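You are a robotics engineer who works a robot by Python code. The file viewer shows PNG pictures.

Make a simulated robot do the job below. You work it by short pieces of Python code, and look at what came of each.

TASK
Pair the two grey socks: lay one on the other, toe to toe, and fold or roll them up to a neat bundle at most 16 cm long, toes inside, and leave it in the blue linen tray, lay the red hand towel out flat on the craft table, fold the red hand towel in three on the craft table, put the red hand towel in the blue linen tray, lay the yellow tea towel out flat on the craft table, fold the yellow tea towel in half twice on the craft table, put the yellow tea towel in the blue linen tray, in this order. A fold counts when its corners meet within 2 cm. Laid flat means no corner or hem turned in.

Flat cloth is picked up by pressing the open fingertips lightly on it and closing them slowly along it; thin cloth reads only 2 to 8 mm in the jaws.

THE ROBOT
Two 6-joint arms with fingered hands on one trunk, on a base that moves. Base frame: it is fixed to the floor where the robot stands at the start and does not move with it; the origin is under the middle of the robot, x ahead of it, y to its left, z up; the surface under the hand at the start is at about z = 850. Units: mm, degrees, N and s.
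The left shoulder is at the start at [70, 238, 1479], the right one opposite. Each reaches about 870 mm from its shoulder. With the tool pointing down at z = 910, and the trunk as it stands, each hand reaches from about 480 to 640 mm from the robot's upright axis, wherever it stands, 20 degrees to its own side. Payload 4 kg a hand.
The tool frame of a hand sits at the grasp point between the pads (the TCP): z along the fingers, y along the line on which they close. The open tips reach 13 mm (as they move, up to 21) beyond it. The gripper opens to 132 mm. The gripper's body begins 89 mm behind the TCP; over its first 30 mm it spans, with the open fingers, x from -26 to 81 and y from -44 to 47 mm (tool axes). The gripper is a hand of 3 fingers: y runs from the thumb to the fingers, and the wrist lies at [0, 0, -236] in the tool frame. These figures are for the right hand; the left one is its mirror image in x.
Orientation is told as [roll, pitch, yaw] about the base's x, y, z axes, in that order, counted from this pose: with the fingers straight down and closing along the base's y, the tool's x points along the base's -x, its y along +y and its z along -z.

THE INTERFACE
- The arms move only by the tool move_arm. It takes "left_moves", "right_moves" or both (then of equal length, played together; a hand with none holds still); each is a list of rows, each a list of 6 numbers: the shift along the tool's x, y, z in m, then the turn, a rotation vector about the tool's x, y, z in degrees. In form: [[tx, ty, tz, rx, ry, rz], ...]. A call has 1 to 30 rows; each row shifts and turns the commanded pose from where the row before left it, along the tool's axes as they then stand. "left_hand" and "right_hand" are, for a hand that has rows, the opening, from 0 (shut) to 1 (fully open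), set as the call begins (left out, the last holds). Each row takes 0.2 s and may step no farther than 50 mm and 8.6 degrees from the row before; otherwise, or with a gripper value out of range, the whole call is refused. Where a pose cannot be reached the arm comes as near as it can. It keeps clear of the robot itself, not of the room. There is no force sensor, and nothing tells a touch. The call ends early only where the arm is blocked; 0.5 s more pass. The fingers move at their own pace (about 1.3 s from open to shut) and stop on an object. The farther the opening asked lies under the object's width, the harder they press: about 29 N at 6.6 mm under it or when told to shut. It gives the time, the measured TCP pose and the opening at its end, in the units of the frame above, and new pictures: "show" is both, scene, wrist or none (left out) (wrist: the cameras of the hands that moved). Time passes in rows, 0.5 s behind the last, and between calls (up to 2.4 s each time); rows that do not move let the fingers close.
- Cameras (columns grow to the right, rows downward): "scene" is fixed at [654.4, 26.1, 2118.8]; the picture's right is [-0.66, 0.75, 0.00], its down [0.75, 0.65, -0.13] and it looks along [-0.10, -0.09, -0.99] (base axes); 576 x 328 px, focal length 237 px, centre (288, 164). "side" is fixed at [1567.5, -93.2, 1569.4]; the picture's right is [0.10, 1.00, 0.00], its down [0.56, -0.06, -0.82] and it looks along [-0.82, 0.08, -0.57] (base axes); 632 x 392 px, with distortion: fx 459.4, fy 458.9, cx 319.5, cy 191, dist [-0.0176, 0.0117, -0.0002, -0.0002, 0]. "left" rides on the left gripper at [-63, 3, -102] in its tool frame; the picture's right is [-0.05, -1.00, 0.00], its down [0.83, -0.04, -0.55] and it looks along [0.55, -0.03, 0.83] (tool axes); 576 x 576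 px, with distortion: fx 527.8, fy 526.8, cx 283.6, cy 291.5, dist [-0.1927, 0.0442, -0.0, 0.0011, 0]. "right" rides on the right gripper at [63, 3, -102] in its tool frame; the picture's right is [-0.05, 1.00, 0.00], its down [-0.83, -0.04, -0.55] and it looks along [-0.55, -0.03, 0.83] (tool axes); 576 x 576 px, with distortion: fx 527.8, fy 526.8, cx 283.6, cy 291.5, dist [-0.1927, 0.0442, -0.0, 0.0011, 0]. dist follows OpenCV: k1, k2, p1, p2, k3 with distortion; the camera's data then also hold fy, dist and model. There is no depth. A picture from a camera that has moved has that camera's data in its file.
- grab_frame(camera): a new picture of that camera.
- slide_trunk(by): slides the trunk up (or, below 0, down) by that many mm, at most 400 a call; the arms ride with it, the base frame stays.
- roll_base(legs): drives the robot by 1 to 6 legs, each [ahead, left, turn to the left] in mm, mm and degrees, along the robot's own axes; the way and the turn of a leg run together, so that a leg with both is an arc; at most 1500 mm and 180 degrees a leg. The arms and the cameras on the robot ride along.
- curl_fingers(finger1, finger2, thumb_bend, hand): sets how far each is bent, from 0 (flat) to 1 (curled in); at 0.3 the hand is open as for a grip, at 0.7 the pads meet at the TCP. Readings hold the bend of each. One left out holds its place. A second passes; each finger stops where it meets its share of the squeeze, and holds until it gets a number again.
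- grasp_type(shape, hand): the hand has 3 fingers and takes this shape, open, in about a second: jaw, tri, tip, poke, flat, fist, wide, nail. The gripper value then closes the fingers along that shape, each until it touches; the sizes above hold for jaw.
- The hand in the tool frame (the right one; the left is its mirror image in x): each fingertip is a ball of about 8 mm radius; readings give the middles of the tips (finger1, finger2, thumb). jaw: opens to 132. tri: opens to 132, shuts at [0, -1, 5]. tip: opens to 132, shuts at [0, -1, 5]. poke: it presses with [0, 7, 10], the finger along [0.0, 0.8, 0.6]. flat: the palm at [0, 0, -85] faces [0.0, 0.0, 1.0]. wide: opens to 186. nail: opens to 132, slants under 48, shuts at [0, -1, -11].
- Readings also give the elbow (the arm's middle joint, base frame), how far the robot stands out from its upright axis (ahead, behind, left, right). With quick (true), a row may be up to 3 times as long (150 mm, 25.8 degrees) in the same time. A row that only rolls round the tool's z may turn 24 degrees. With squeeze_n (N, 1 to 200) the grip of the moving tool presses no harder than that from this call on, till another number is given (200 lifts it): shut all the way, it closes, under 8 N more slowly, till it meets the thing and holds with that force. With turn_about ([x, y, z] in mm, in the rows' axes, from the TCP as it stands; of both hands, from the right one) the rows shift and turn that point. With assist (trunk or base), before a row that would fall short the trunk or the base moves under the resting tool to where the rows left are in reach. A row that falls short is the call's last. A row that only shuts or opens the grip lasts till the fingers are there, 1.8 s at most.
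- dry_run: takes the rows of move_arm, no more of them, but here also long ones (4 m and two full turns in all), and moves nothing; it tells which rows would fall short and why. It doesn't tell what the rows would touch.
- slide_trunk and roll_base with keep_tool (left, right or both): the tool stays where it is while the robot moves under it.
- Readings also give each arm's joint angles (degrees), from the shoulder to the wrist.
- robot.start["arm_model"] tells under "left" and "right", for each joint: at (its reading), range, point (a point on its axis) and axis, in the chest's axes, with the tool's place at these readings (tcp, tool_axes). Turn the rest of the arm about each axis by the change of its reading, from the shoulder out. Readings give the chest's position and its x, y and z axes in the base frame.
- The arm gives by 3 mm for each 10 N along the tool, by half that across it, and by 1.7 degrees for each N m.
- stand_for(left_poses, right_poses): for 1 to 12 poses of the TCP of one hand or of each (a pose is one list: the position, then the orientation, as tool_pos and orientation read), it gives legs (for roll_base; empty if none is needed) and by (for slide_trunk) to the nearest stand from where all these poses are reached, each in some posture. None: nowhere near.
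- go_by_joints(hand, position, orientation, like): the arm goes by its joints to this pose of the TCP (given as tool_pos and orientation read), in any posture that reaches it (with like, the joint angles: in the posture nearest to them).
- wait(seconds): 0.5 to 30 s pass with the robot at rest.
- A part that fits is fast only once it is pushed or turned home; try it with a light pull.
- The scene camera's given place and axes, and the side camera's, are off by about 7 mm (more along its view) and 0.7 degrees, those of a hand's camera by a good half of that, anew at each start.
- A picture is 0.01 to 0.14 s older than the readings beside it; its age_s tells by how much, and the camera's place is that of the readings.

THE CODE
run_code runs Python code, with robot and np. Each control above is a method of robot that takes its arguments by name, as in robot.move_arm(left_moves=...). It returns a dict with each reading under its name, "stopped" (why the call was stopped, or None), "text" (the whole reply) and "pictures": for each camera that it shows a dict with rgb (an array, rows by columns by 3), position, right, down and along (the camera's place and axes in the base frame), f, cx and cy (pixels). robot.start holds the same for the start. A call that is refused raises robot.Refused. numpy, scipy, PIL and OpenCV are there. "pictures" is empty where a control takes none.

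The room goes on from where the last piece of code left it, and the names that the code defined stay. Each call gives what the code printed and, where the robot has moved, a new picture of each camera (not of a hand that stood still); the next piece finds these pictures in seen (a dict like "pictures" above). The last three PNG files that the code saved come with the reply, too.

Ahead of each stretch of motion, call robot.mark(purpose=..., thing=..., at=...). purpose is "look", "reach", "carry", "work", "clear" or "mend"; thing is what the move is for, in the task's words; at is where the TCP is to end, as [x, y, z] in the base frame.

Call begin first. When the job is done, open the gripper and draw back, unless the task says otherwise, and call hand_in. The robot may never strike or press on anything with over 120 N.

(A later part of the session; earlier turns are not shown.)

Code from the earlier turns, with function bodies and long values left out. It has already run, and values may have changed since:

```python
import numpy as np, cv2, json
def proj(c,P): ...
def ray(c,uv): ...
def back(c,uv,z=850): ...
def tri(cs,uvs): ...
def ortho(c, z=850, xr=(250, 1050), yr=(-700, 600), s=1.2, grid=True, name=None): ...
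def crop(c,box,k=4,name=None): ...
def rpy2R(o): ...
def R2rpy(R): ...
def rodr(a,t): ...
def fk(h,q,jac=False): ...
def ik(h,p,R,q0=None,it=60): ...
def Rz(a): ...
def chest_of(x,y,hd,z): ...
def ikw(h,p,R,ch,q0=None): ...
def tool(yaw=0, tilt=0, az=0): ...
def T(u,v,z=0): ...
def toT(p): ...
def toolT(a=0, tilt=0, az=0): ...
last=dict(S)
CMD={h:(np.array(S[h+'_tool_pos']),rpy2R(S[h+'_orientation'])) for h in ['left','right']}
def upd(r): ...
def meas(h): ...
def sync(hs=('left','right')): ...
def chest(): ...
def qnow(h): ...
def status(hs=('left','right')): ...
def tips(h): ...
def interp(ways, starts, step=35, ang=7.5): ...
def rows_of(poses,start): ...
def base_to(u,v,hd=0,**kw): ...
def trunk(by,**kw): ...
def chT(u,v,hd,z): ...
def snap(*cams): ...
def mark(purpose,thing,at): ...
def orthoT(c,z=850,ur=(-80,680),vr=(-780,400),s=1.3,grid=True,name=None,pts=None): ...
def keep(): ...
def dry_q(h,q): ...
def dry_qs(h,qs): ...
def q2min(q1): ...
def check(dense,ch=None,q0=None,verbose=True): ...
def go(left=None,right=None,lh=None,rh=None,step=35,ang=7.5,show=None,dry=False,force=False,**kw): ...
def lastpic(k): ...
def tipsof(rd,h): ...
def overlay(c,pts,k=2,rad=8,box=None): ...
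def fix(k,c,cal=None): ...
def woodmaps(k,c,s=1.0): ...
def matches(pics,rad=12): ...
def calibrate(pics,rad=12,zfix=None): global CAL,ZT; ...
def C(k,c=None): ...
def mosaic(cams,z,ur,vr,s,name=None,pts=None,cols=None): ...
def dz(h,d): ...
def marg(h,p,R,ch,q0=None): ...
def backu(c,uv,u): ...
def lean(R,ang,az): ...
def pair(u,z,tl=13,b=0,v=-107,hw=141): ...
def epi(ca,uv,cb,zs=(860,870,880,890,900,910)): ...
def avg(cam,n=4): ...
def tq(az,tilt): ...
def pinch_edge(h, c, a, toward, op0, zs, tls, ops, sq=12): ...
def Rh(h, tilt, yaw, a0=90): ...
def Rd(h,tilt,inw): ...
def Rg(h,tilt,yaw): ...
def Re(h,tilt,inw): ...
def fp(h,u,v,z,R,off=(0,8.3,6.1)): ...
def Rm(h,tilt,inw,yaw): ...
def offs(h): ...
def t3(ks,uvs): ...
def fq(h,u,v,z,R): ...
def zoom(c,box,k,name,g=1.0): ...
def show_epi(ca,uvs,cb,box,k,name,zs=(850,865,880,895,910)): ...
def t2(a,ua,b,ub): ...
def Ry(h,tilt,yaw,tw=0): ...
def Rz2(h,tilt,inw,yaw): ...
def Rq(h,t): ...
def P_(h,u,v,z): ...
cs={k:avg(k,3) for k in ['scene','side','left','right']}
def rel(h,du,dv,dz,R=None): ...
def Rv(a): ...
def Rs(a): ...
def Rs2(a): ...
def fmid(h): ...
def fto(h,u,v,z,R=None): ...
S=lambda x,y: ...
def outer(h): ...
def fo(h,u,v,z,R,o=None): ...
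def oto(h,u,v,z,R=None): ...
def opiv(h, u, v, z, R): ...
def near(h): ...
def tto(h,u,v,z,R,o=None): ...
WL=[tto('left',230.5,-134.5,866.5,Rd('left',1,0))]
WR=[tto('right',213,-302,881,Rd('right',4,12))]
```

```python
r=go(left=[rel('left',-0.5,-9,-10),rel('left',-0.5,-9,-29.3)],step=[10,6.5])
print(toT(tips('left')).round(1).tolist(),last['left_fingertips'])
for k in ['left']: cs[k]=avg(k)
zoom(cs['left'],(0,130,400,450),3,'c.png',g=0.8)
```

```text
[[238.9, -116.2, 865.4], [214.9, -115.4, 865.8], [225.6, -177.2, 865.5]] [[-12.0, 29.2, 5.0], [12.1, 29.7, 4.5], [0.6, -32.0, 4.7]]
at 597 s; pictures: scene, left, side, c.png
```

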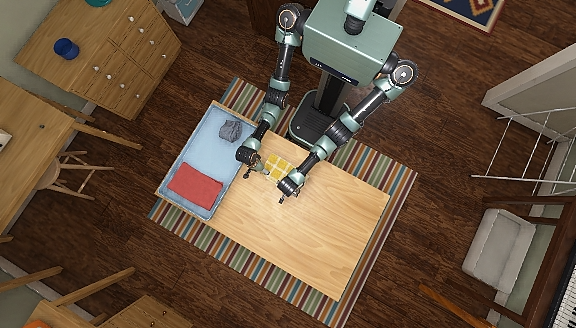

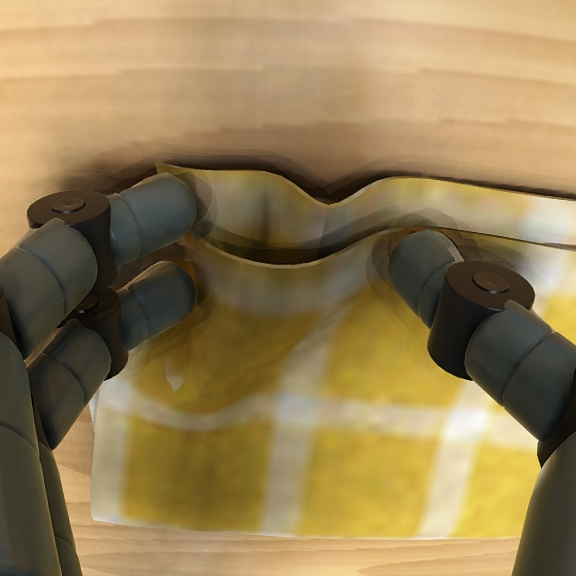

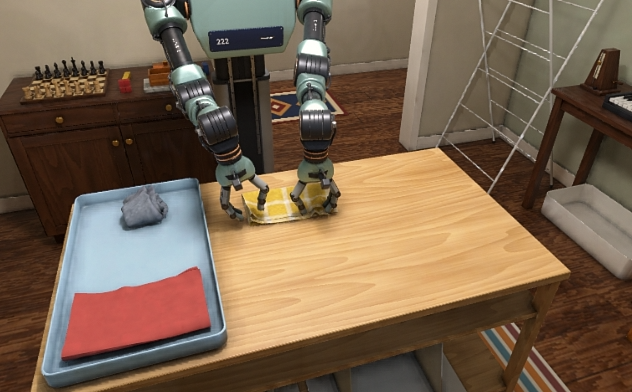

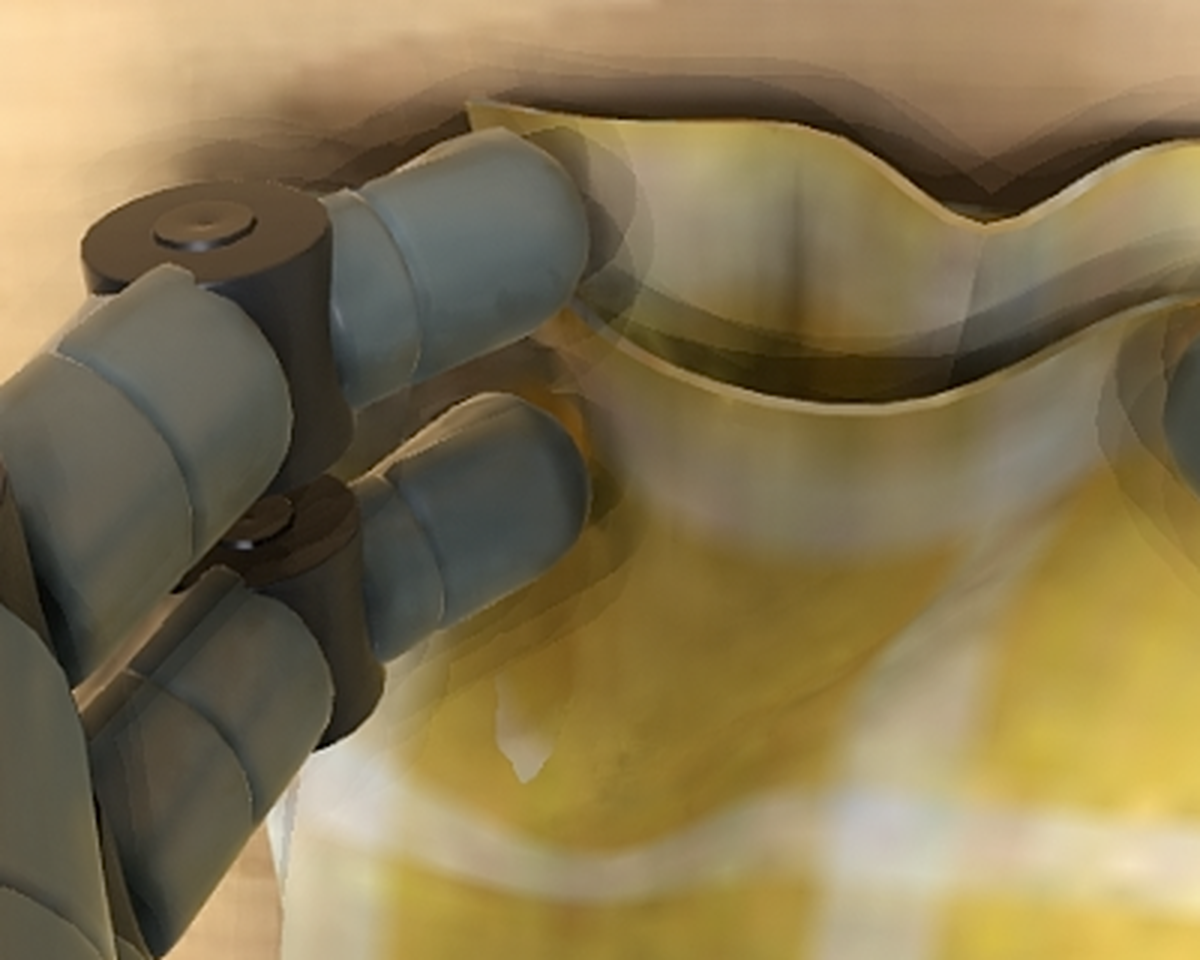

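```python
r=go(left=[rel('left',0,0,-2.2)])
print(toT(tips('left')).round(1).tolist(),last['left_fingertips'])
r=go(left=[rel('left',0,12,0),rel('left',0,12,0)],step=4.1,lh=0.52,squeeze_n=30)
print(toT(tips('left')).round(1).tolist(),last['left_fingertips'])
for k in ['left','side']: cs[k]=avg(k)
zoom(cs['side'],(230,160,360,250),8,'b.png')
zoom(cs['left'],(0,130,400,450),3,'c.png',g=0.8)
```

```text
[[239.3, -116.2, 863.4], [215.3, -115.4, 863.9], [226.0, -177.2, 863.5]] [[-12.0, 29.2, 5.0], [12.1, 29.7, 4.5], [0.6, -32.0, 4.7]]
[[238.1, -101.5, 862.1], [214.9, -97.5, 861.9], [225.7, -166.9, 863.8]] [[-11.9, 32.2, 4.7], [11.3, 35.9, 4.9], [-0.4, -33.4, 3.2]]
at 599 s; pictures: scene, left, side, b.png, c.png
```

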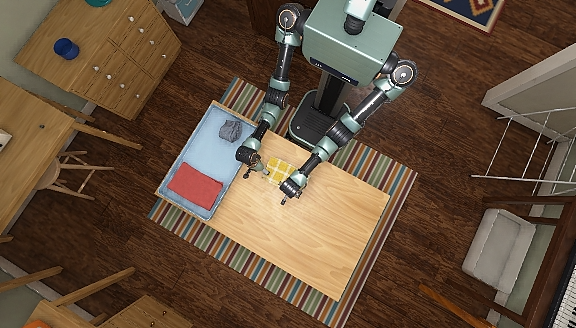

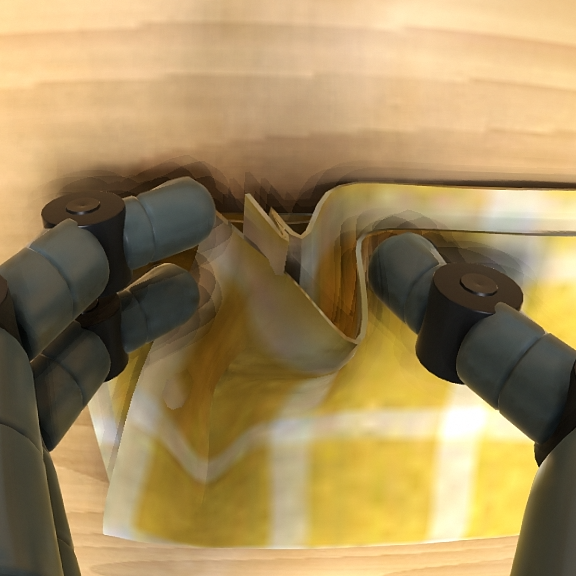

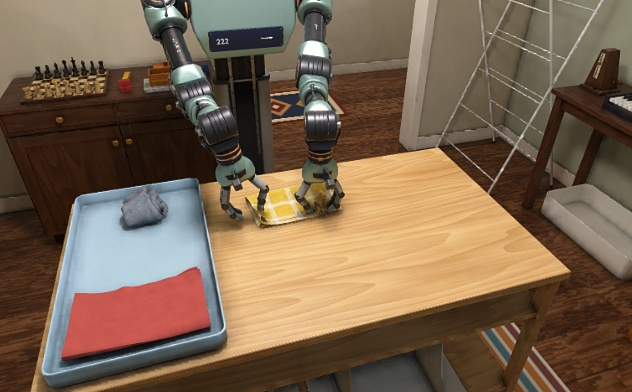

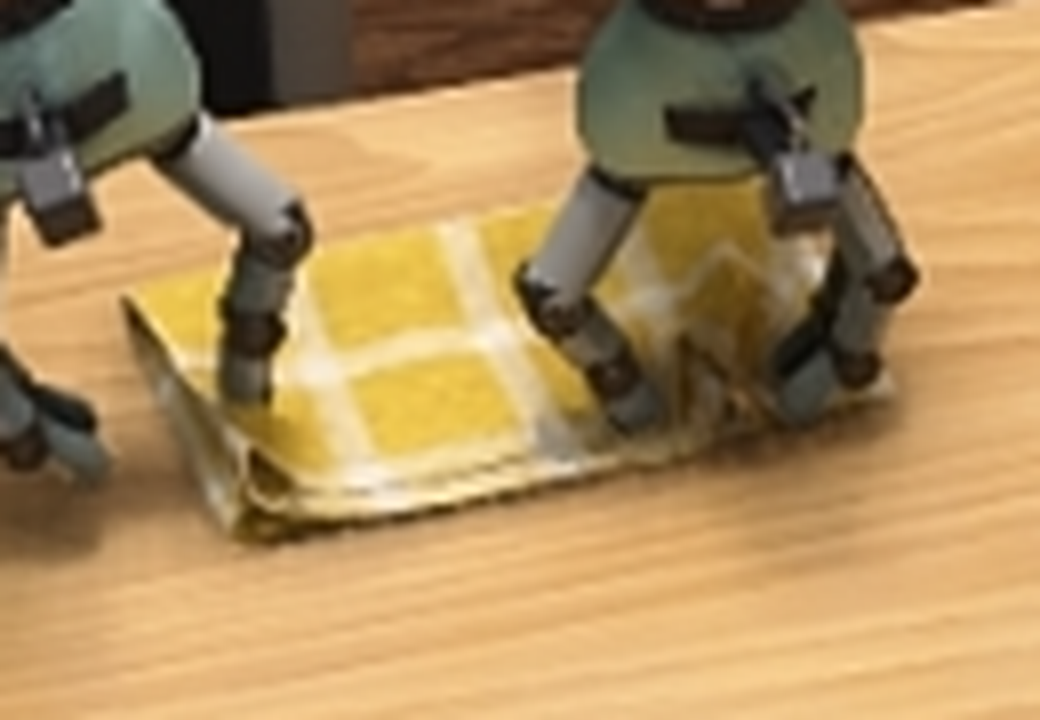

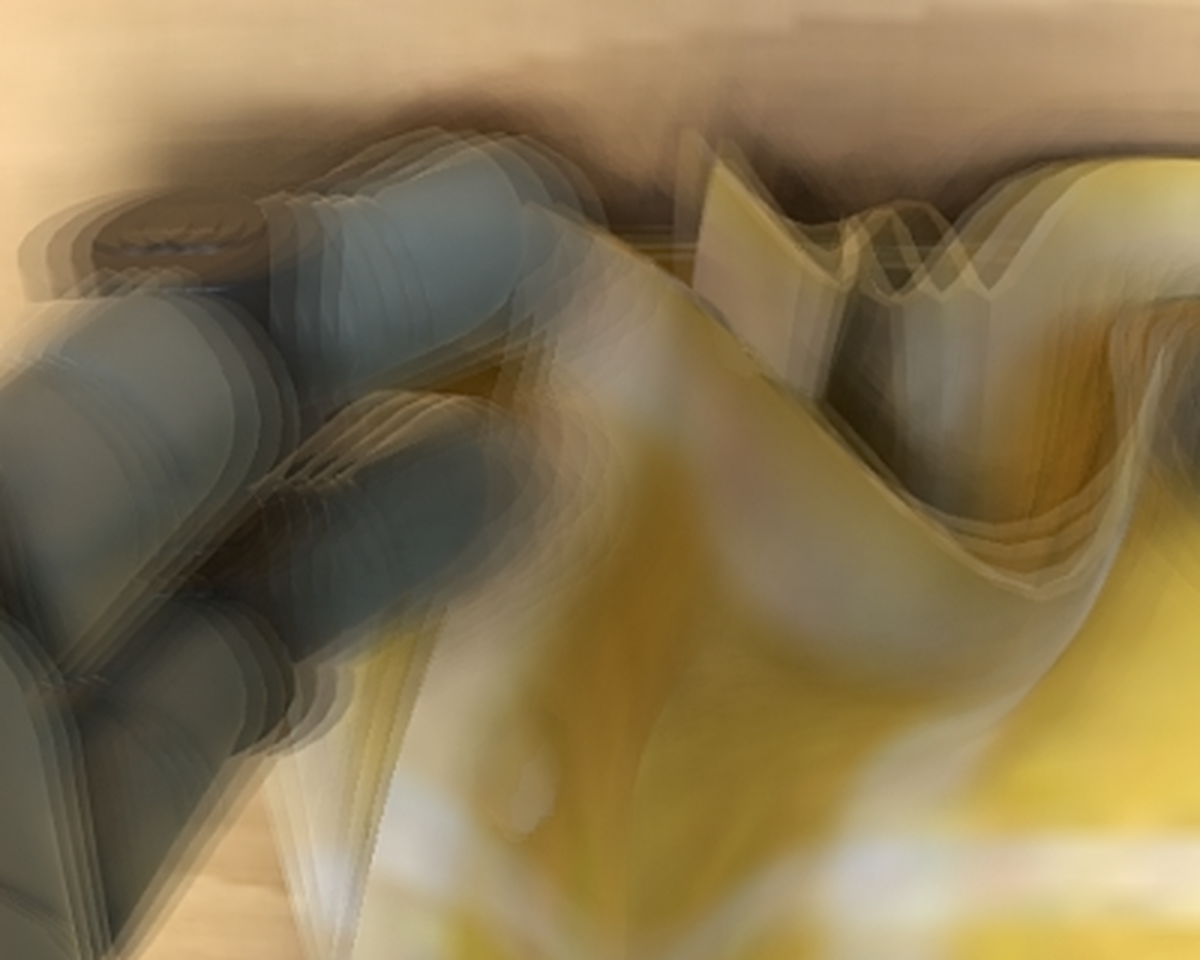

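```python
upd(robot.wait(seconds=0.5))
status(['left']); print(toT(tips('left')).round(1).tolist(),last['left_fingertips'],last['left_bend'])
for k in ['scene','side','left','right']: cs[k]=avg(k)
zoom(cs['side'],(230,160,360,250),8,'b.png')
zoom(cs['left'],(0,130,480,560),2,'a.png',g=0.8)
mosaic([cs['scene'],cs['side'],cs['left'],cs['right']],856,(60,300),(-380,-30),1.9,name='c.png',cols=2)
```

```text
left T [ 225.4 -133.   867.2] meas-cmd [ 3.6  0.7 -2. ] rot err 1.3 open 33.4 q [ 53. -16.  40.  -9. -94. 102.]
base T [-406. -208.] hd 0.3 chest z 1271.6 t 599.9
[[237.2, -112.3, 862.5], [214.2, -107.0, 862.2], [224.8, -156.4, 864.1]] [[-11.5, 20.9, 4.7], [11.6, 25.9, 5.0], [0.3, -23.4, 3.1]] [0.63, 0.59, 0.6]
at 600 s; pictures: scene, left, side, b.png, a.png, c.png
```

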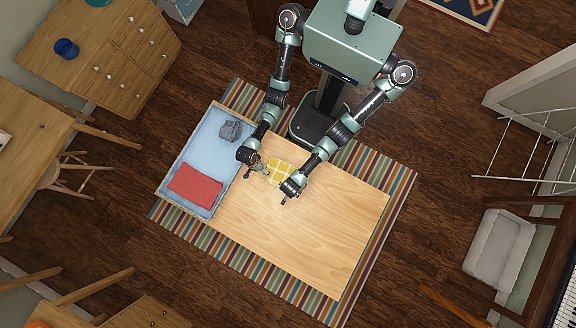

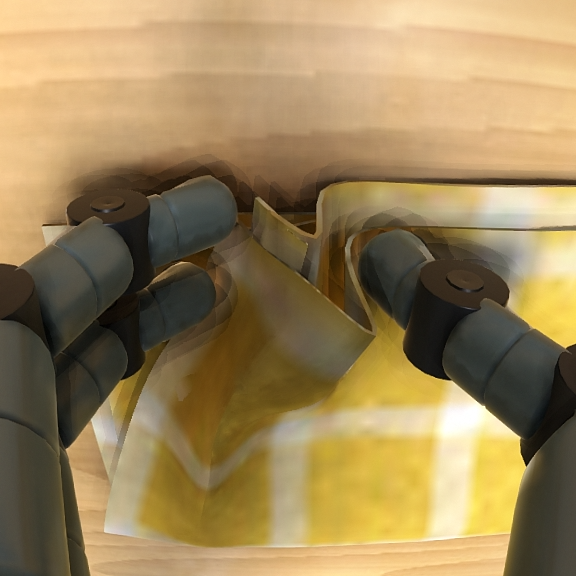

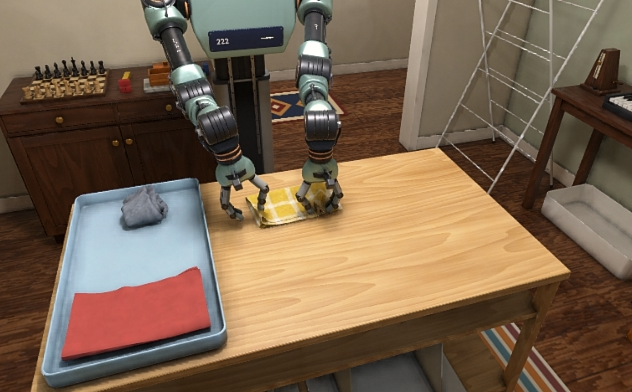

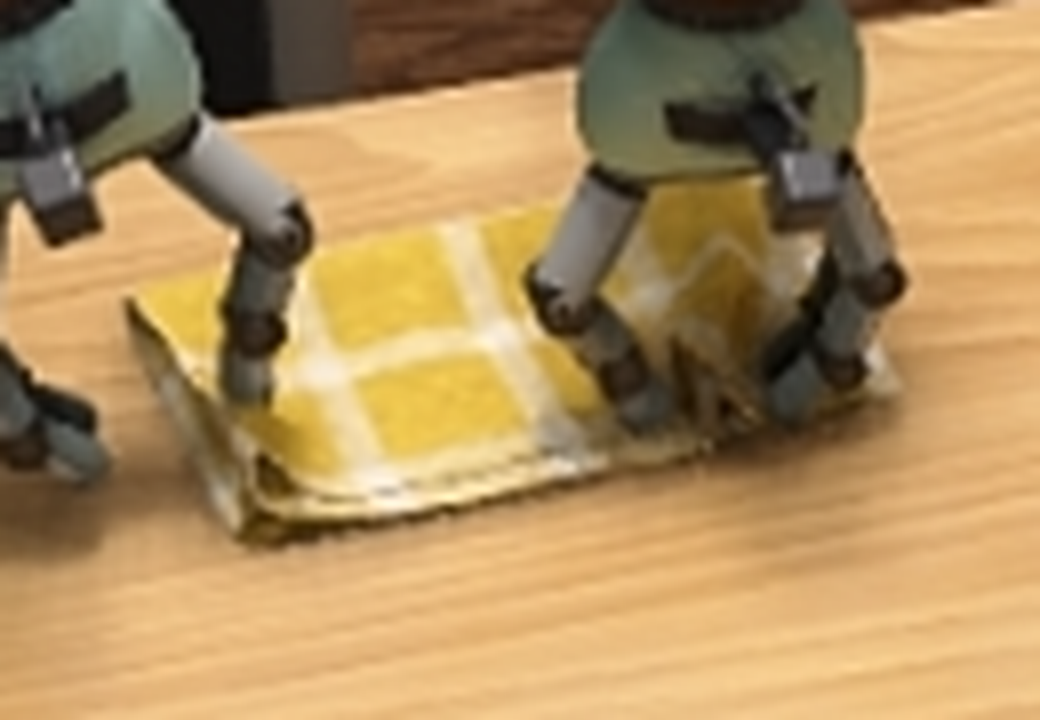

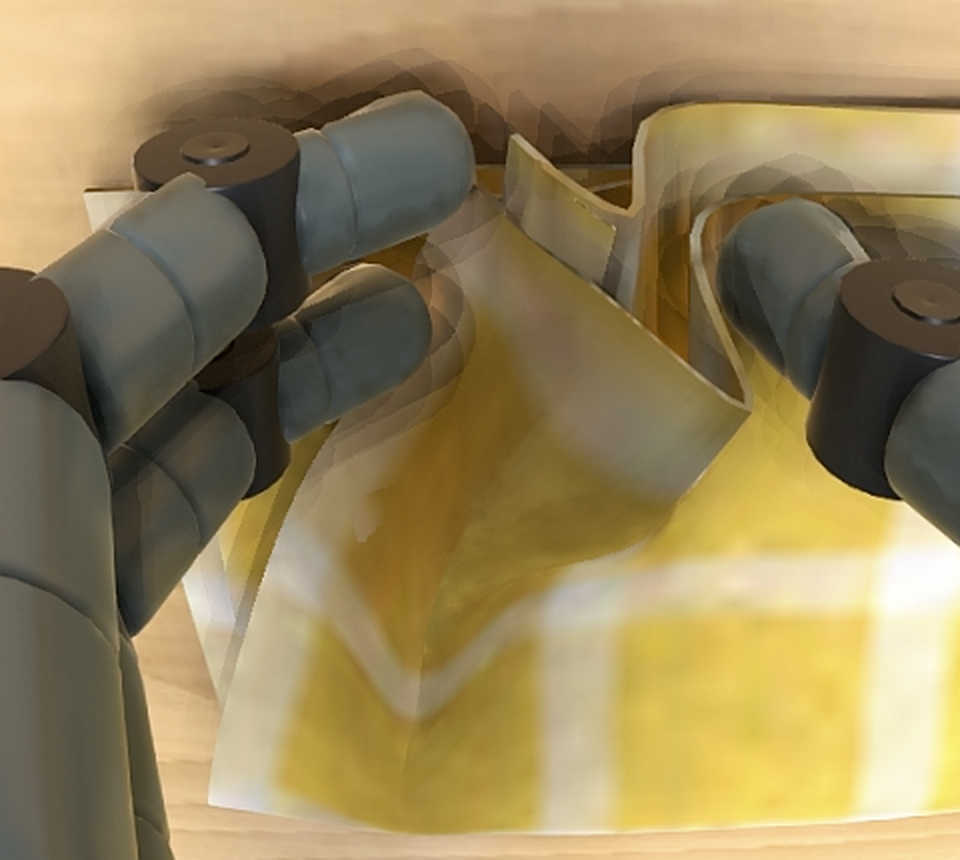

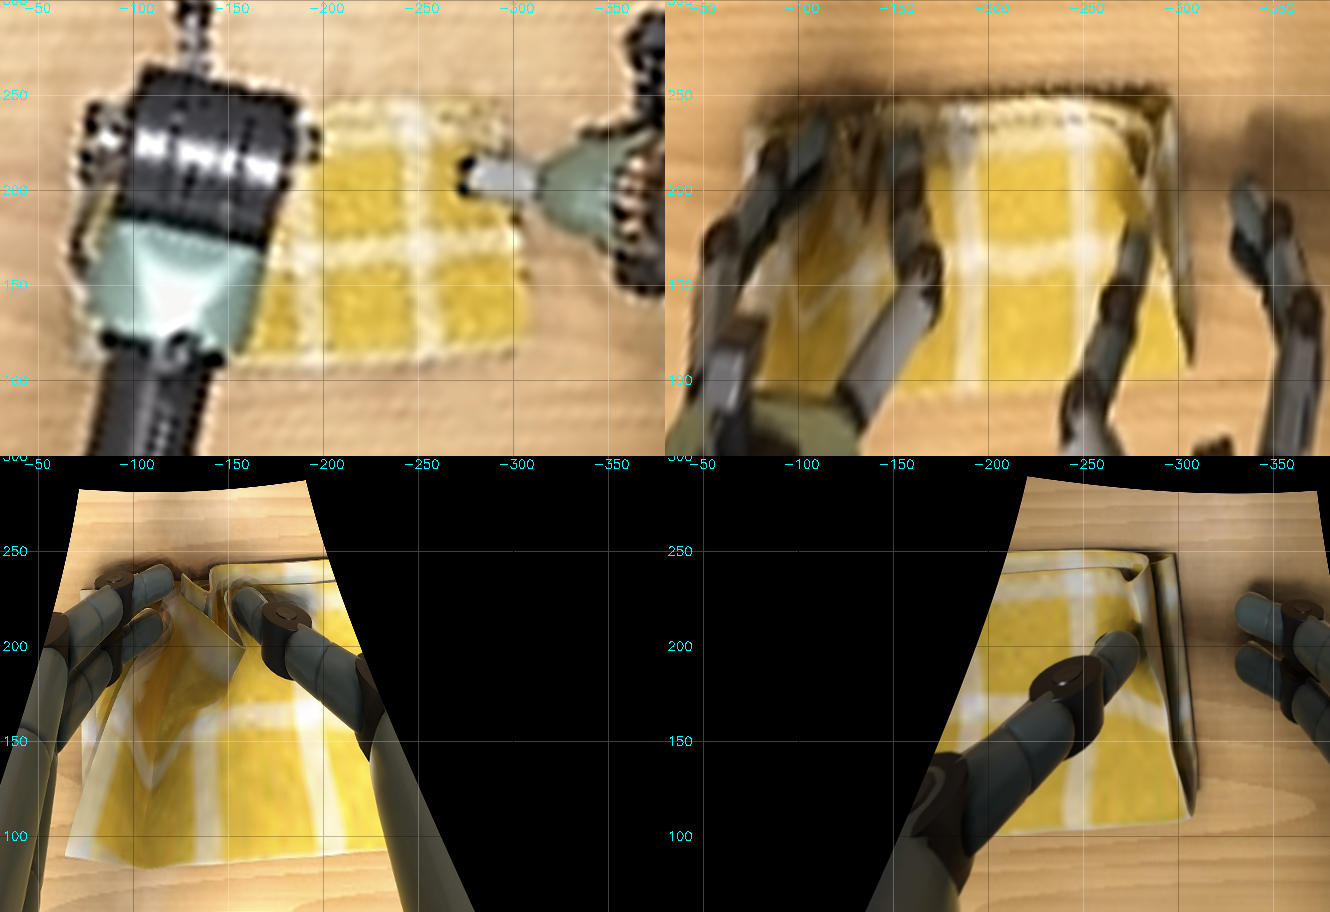

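```python
mark('mend','yellow tea towel',T(232,-133,905))
r=go(left=[rel('left',0,0,6),rel('left',8,0,40)],step=[6,12])
status(['left']); print(toT(tips('left')).round(1).tolist(),last['left_fingertips'],last['left_bend'])
for k in ['scene','side','left','right']: cs[k]=avg(k)
zoom(cs['side'],(230,160,360,250),8,'b.png')
zoom(cs['left'],(0,100,480,500),2,'a.png',g=0.8)
```

```text
left T [ 236.2 -131.7  907.2] meas-cmd [ 6.1  2.6 -2. ] rot err 1.4 open 67.9 q [ 56. -16.  41.  -9. -98. 101.]
base T [-406. -208.] hd 0.3 chest z 1270.5 t 601.0
[[248.6, -90.2, 902.4], [224.7, -89.2, 902.0], [236.5, -174.5, 903.4]] [[-11.7, 41.6, 4.9], [12.2, 42.3, 5.3], [-0.9, -42.8, 3.7]] [0.49, 0.5, 0.49]
at 601 s; pictures: scene, left, side, b.png, a.png
```

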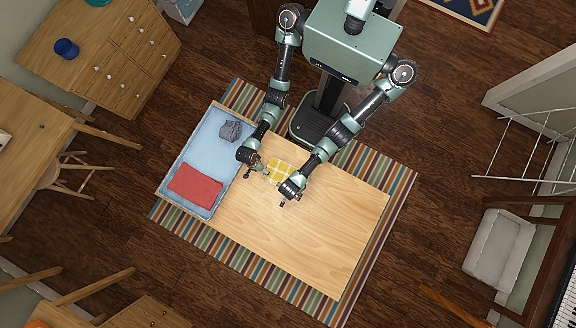

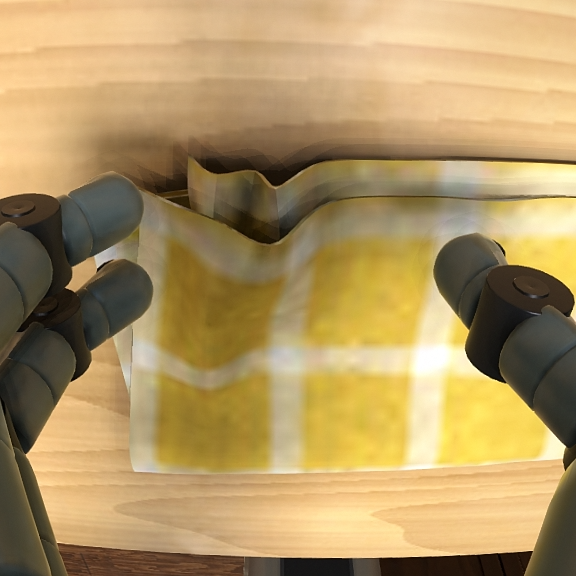

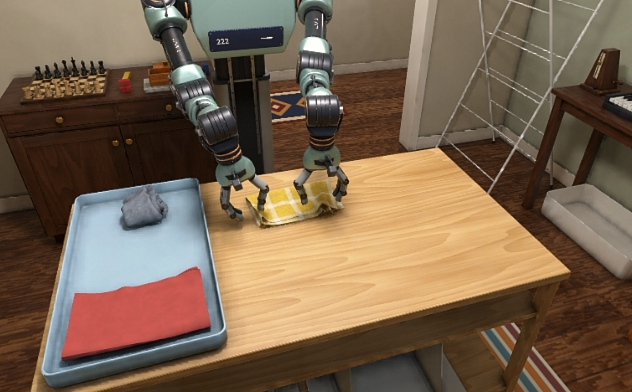

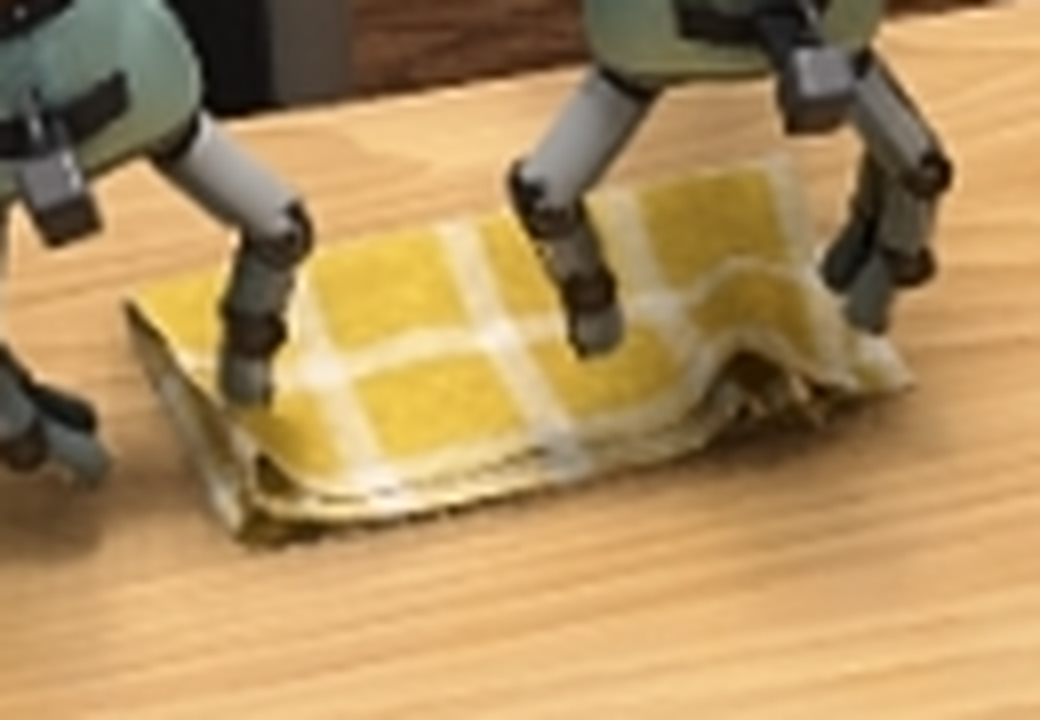

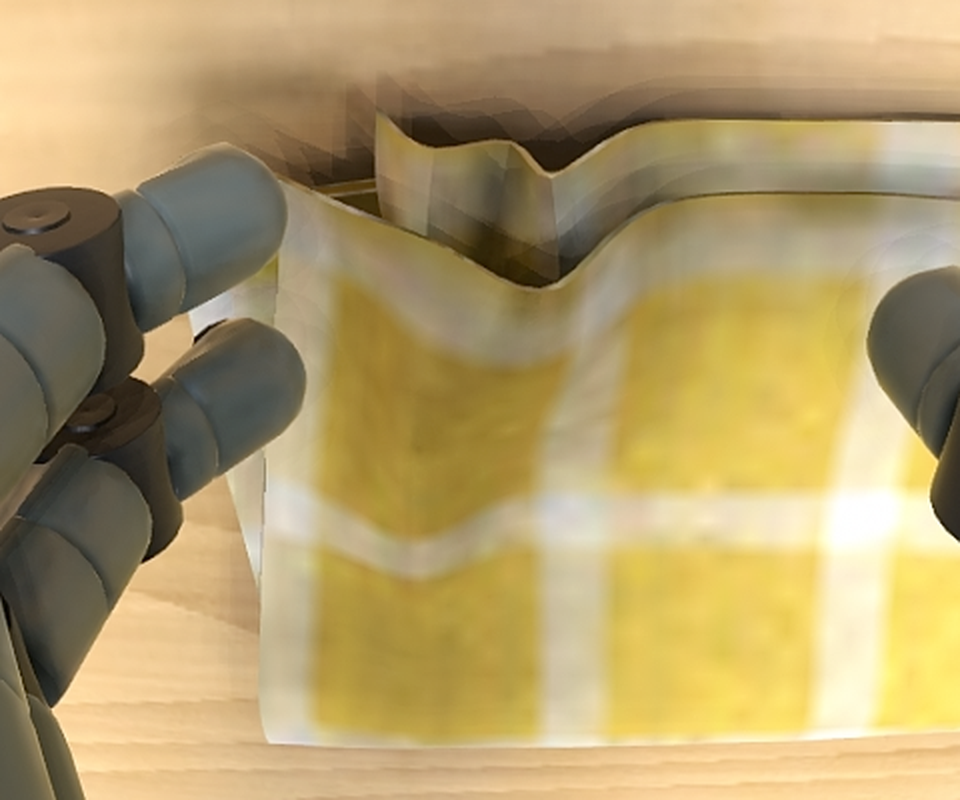

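```python
mosaic([cs['left'],cs['side']],856,(130,280),(-200,-40),4,name='c.png')
zoom(cs['side'],(305,190,350,225),22,'b.png',g=0.8)
S2=lambda x,y:(305+x/22-0.5,190+y/22-0.5)
```

```text
at 601 s; pictures: c.png, b.png
```

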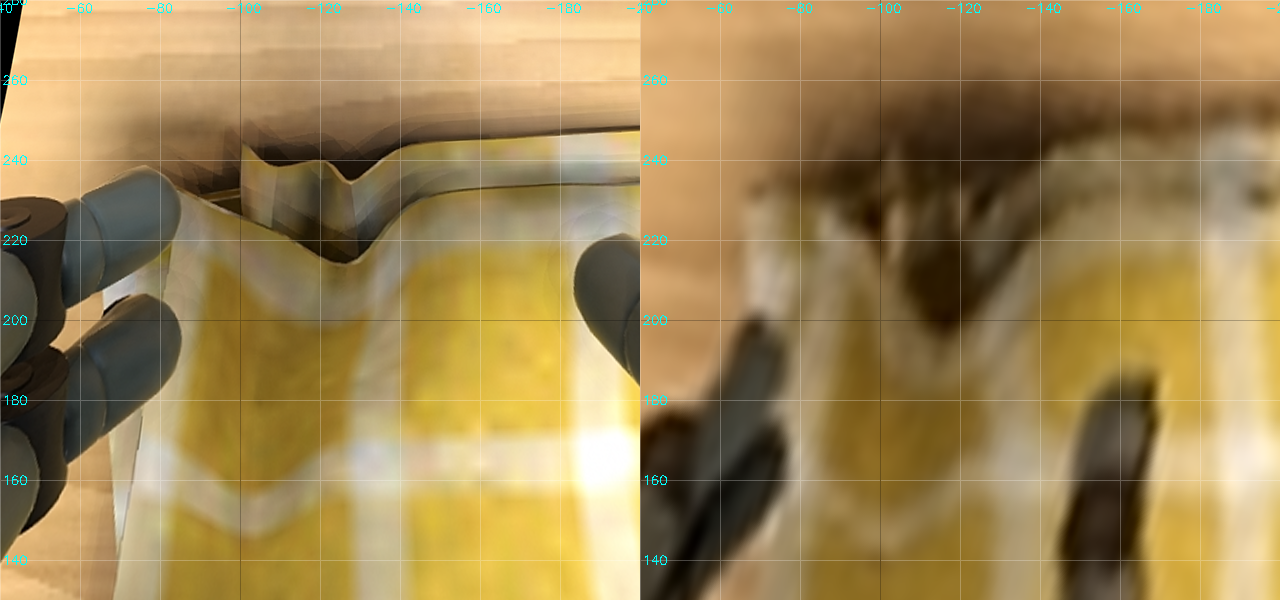

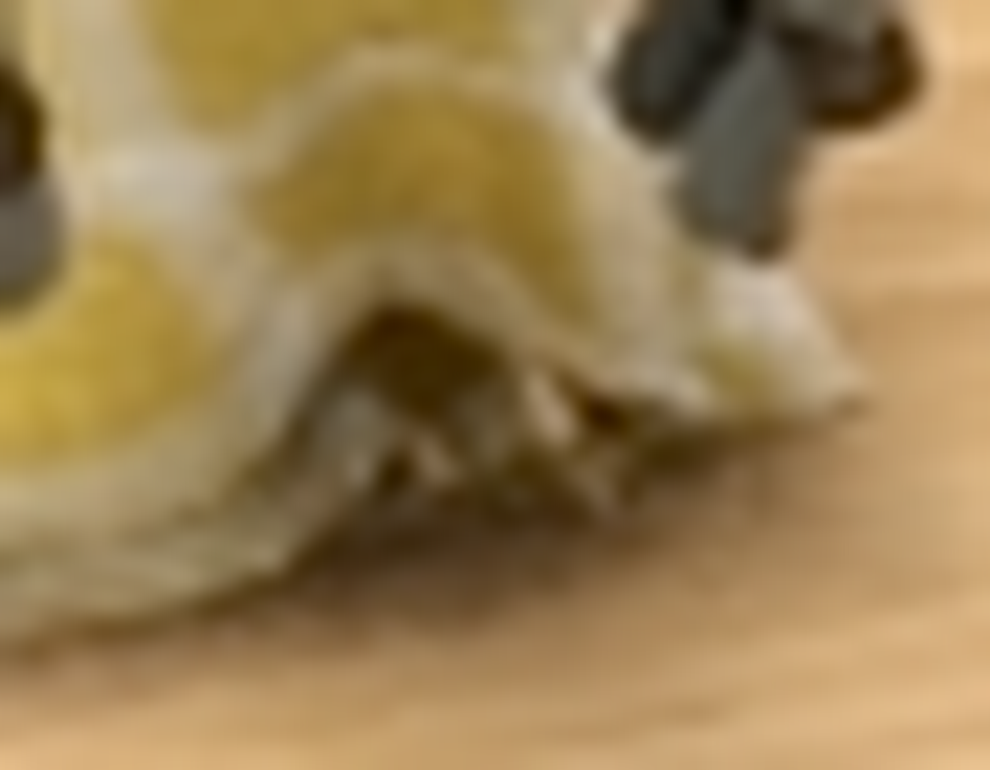

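```python
def pto(h,i,u,v,z,R,ft=None,o=None):
    ft=np.array(last[h+'_fingertips'])[i] if ft is None else np.array(ft); o=offs(h) if o is None else np.array(o)
    return (T(u-o[0],v-o[1],z-o[2])-R@ft,R)
RL=Rd('left',-4,14); RR=Rd('right',0,14)
WL=[pto('left',0,237,-107,890,RL,ft=(-12,30,5),o=(5,1,-2))]
WR=[(T(216,-300,908),Rd('right',3,13)),pto('right',0,234,-262,890,RR,ft=(12,8,5),o=(0,0,0))]
WL=[(0.5*(CMD['left'][0]+WL[0][0]),Rd('left',-2,7))]+WL
mark('mend','yellow tea towel',WL[-1][0])
r=go(left=WL,right=WR,step=18,ang=7,lh=0.34,rh=0.02)
status()
for h in ('left','right'): print(h,toT(tips(h)).round(1).tolist())
```

```text
left T [ 227.6 -135.3  904.2] meas-cmd [ 6.4  2.  -0.7] rot err 1.2 open 45.0 q [ 56. -10.  40.   9. -99. 100.]
right T [ 221.6 -255.4  894.2] meas-cmd [-0.4 -0.1 -2.6] rot err 0.3 open 7.1 q [ 50. -14.  50.   5. -98. 102.]
base T [-406. -208.] hd 0.3 chest z 1270.5 t 602.5
left [[238.9, -107.9, 890.2], [214.3, -107.5, 892.9], [227.8, -166.5, 907.9]]
right [[233.5, -262.8, 887.7], [209.7, -263.0, 888.4], [222.5, -246.6, 894.2]]
at 602 s; pictures: scene, right, left, side
```

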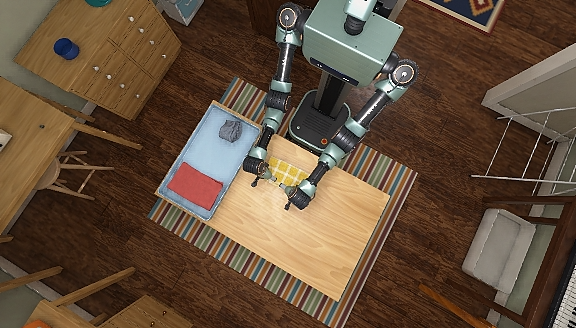

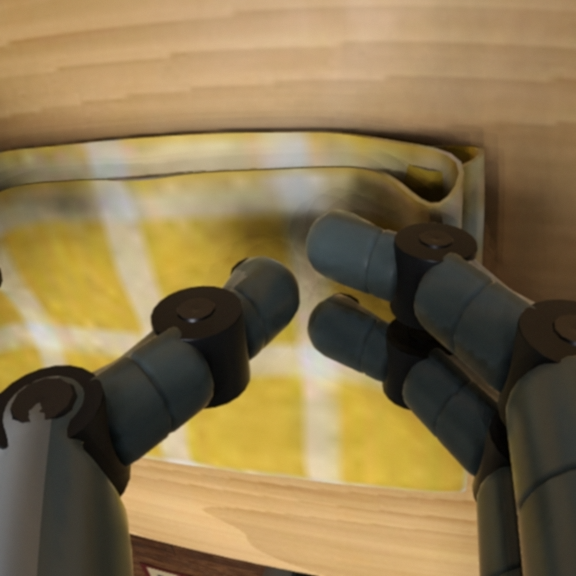

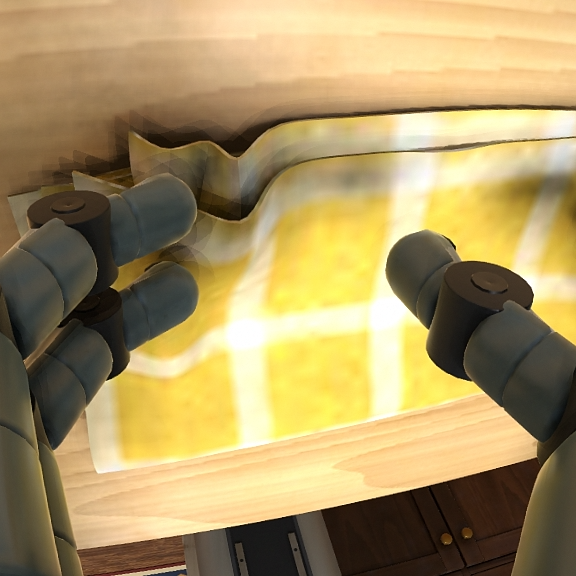

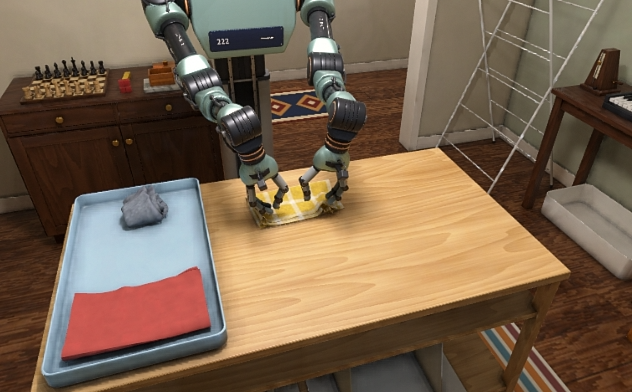

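```python
r=go(left=[rel('left',-1.5,-1,-28.8)],right=[rel('right',0,0,-25)],step=7.5)
for h in ('left','right'): print(h,last[h+'_fingertips'],toT(tips(h)).round(1).tolist())
for k in ['left','side']: cs[k]=avg(k)
zoom(cs['left'],(0,100,400,450),3,'c.png',g=0.8)
```

```text
left [[-12.1, 29.9, 5.9], [12.6, 29.8, 5.3], [-0.3, -31.1, 4.0]] [[235.0, -108.7, 861.7], [210.5, -108.3, 864.4], [223.9, -167.3, 879.4]]
right [[11.8, 8.8, 5.3], [-11.9, 9.6, 4.7], [0.0, -10.6, 3.7]] [[235.5, -263.9, 863.3], [211.8, -264.7, 863.7], [223.8, -245.4, 869.6]]
at 604 s; pictures: scene, right, left, side, c.png
```

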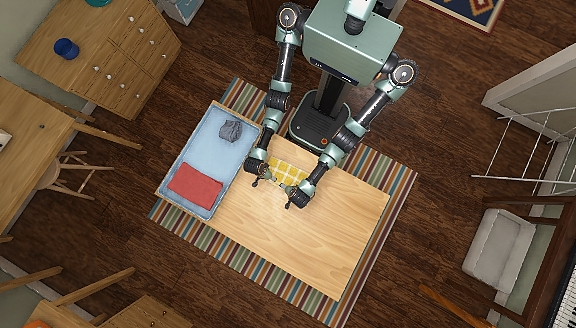

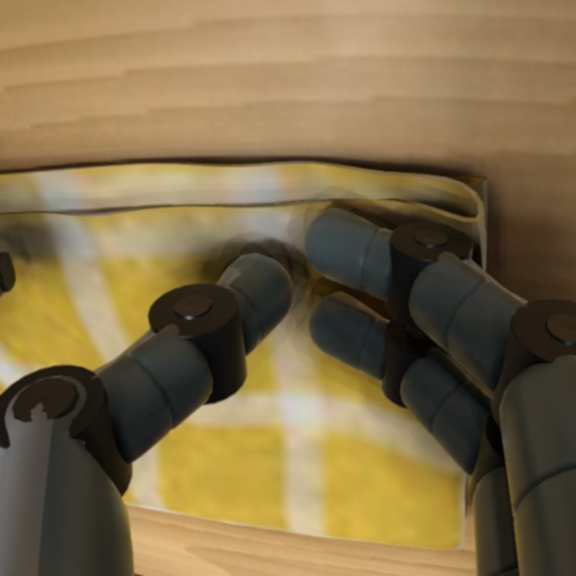

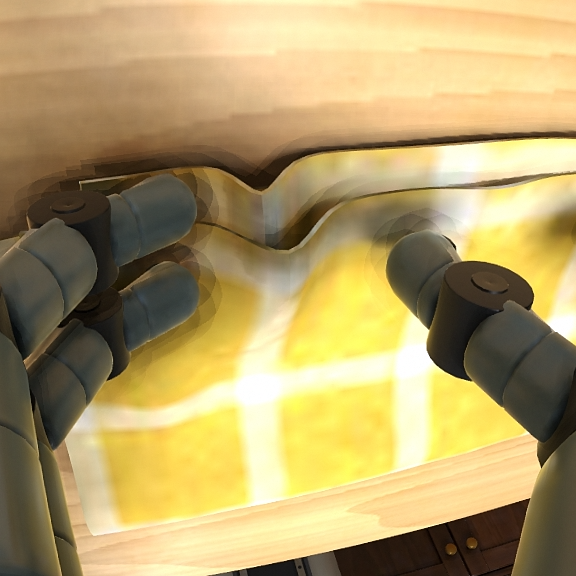

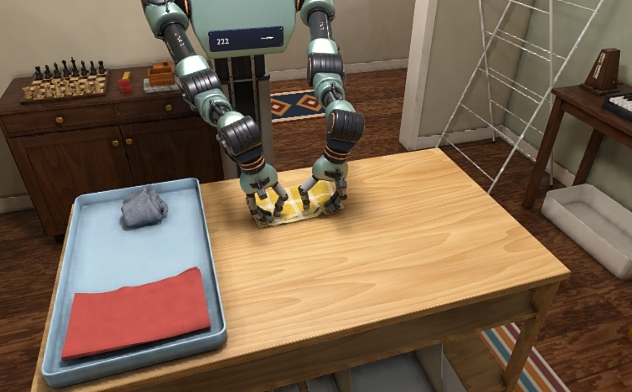

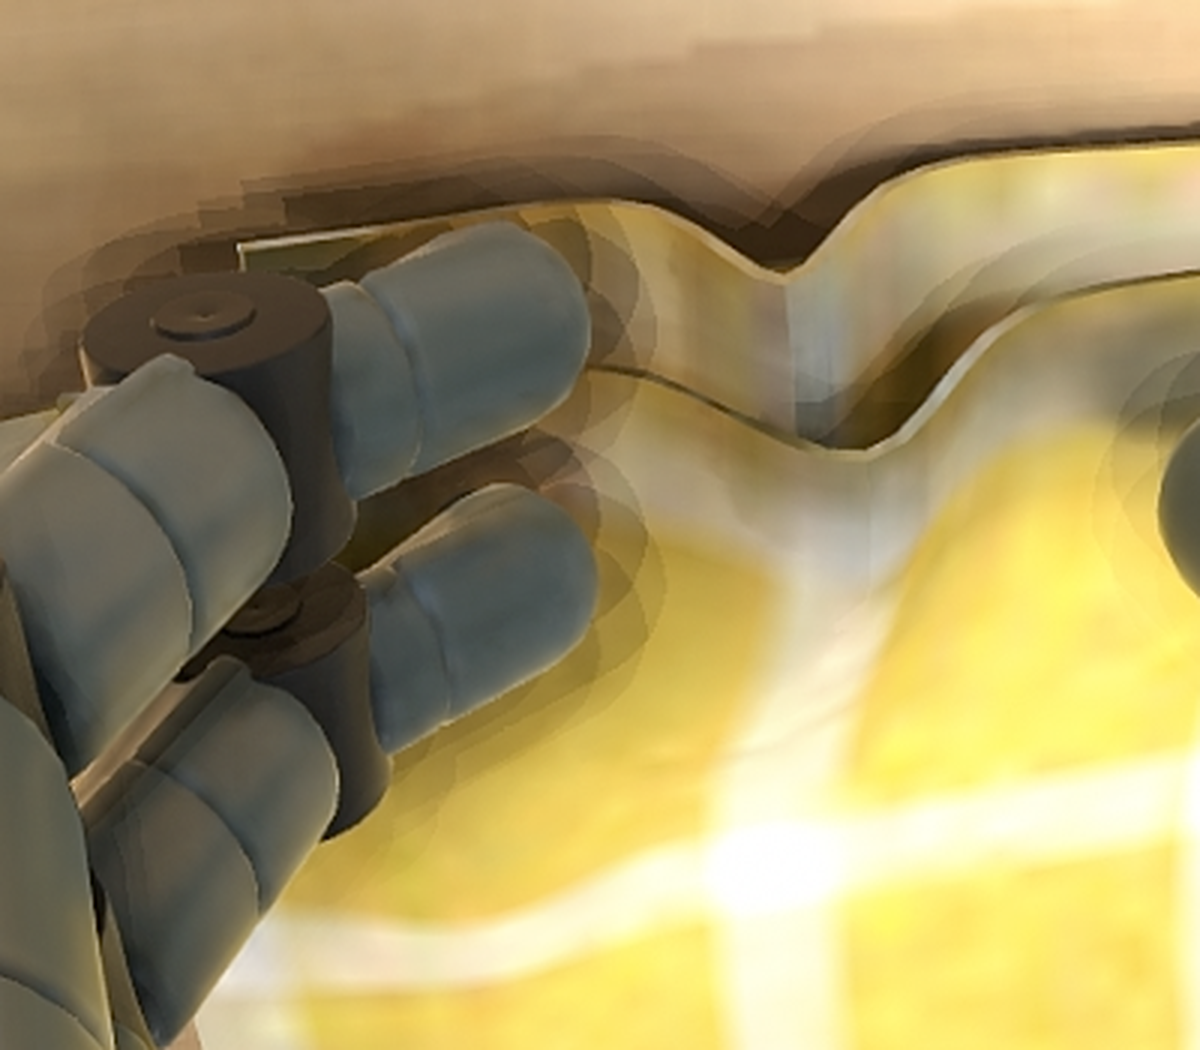

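```python
r=go(left=[rel('left',0,1,0),rel('left',0,17,0)],right=[rel('right',0,0,-1),rel('right',0,0,-1)],step=4)
for h in ('left','right'): print(h,last[h+'_fingertips'],toT(tips(h)).round(1).tolist())
for k in ['scene','left','right','side']: cs[k]=avg(k)
zoom(cs['side'],(230,160,360,250),8,'b.png')
mosaic([cs['left'],cs['right']],856,(60,300),(-360,-20),1.9,name='c.png')
```

```text
left [[-12.1, 29.9, 5.9], [12.0, 28.2, 4.9], [-0.3, -31.1, 4.0]] [[234.9, -93.2, 860.6], [211.0, -94.3, 864.0], [223.8, -151.8, 878.3]]
right [[11.8, 8.8, 5.3], [-11.9, 9.6, 4.7], [0.0, -10.6, 3.7]] [[233.2, -262.9, 864.1], [209.5, -263.7, 864.5], [221.6, -244.4, 870.4]]
at 605 s; pictures: scene, left, side, b.png, c.png
```

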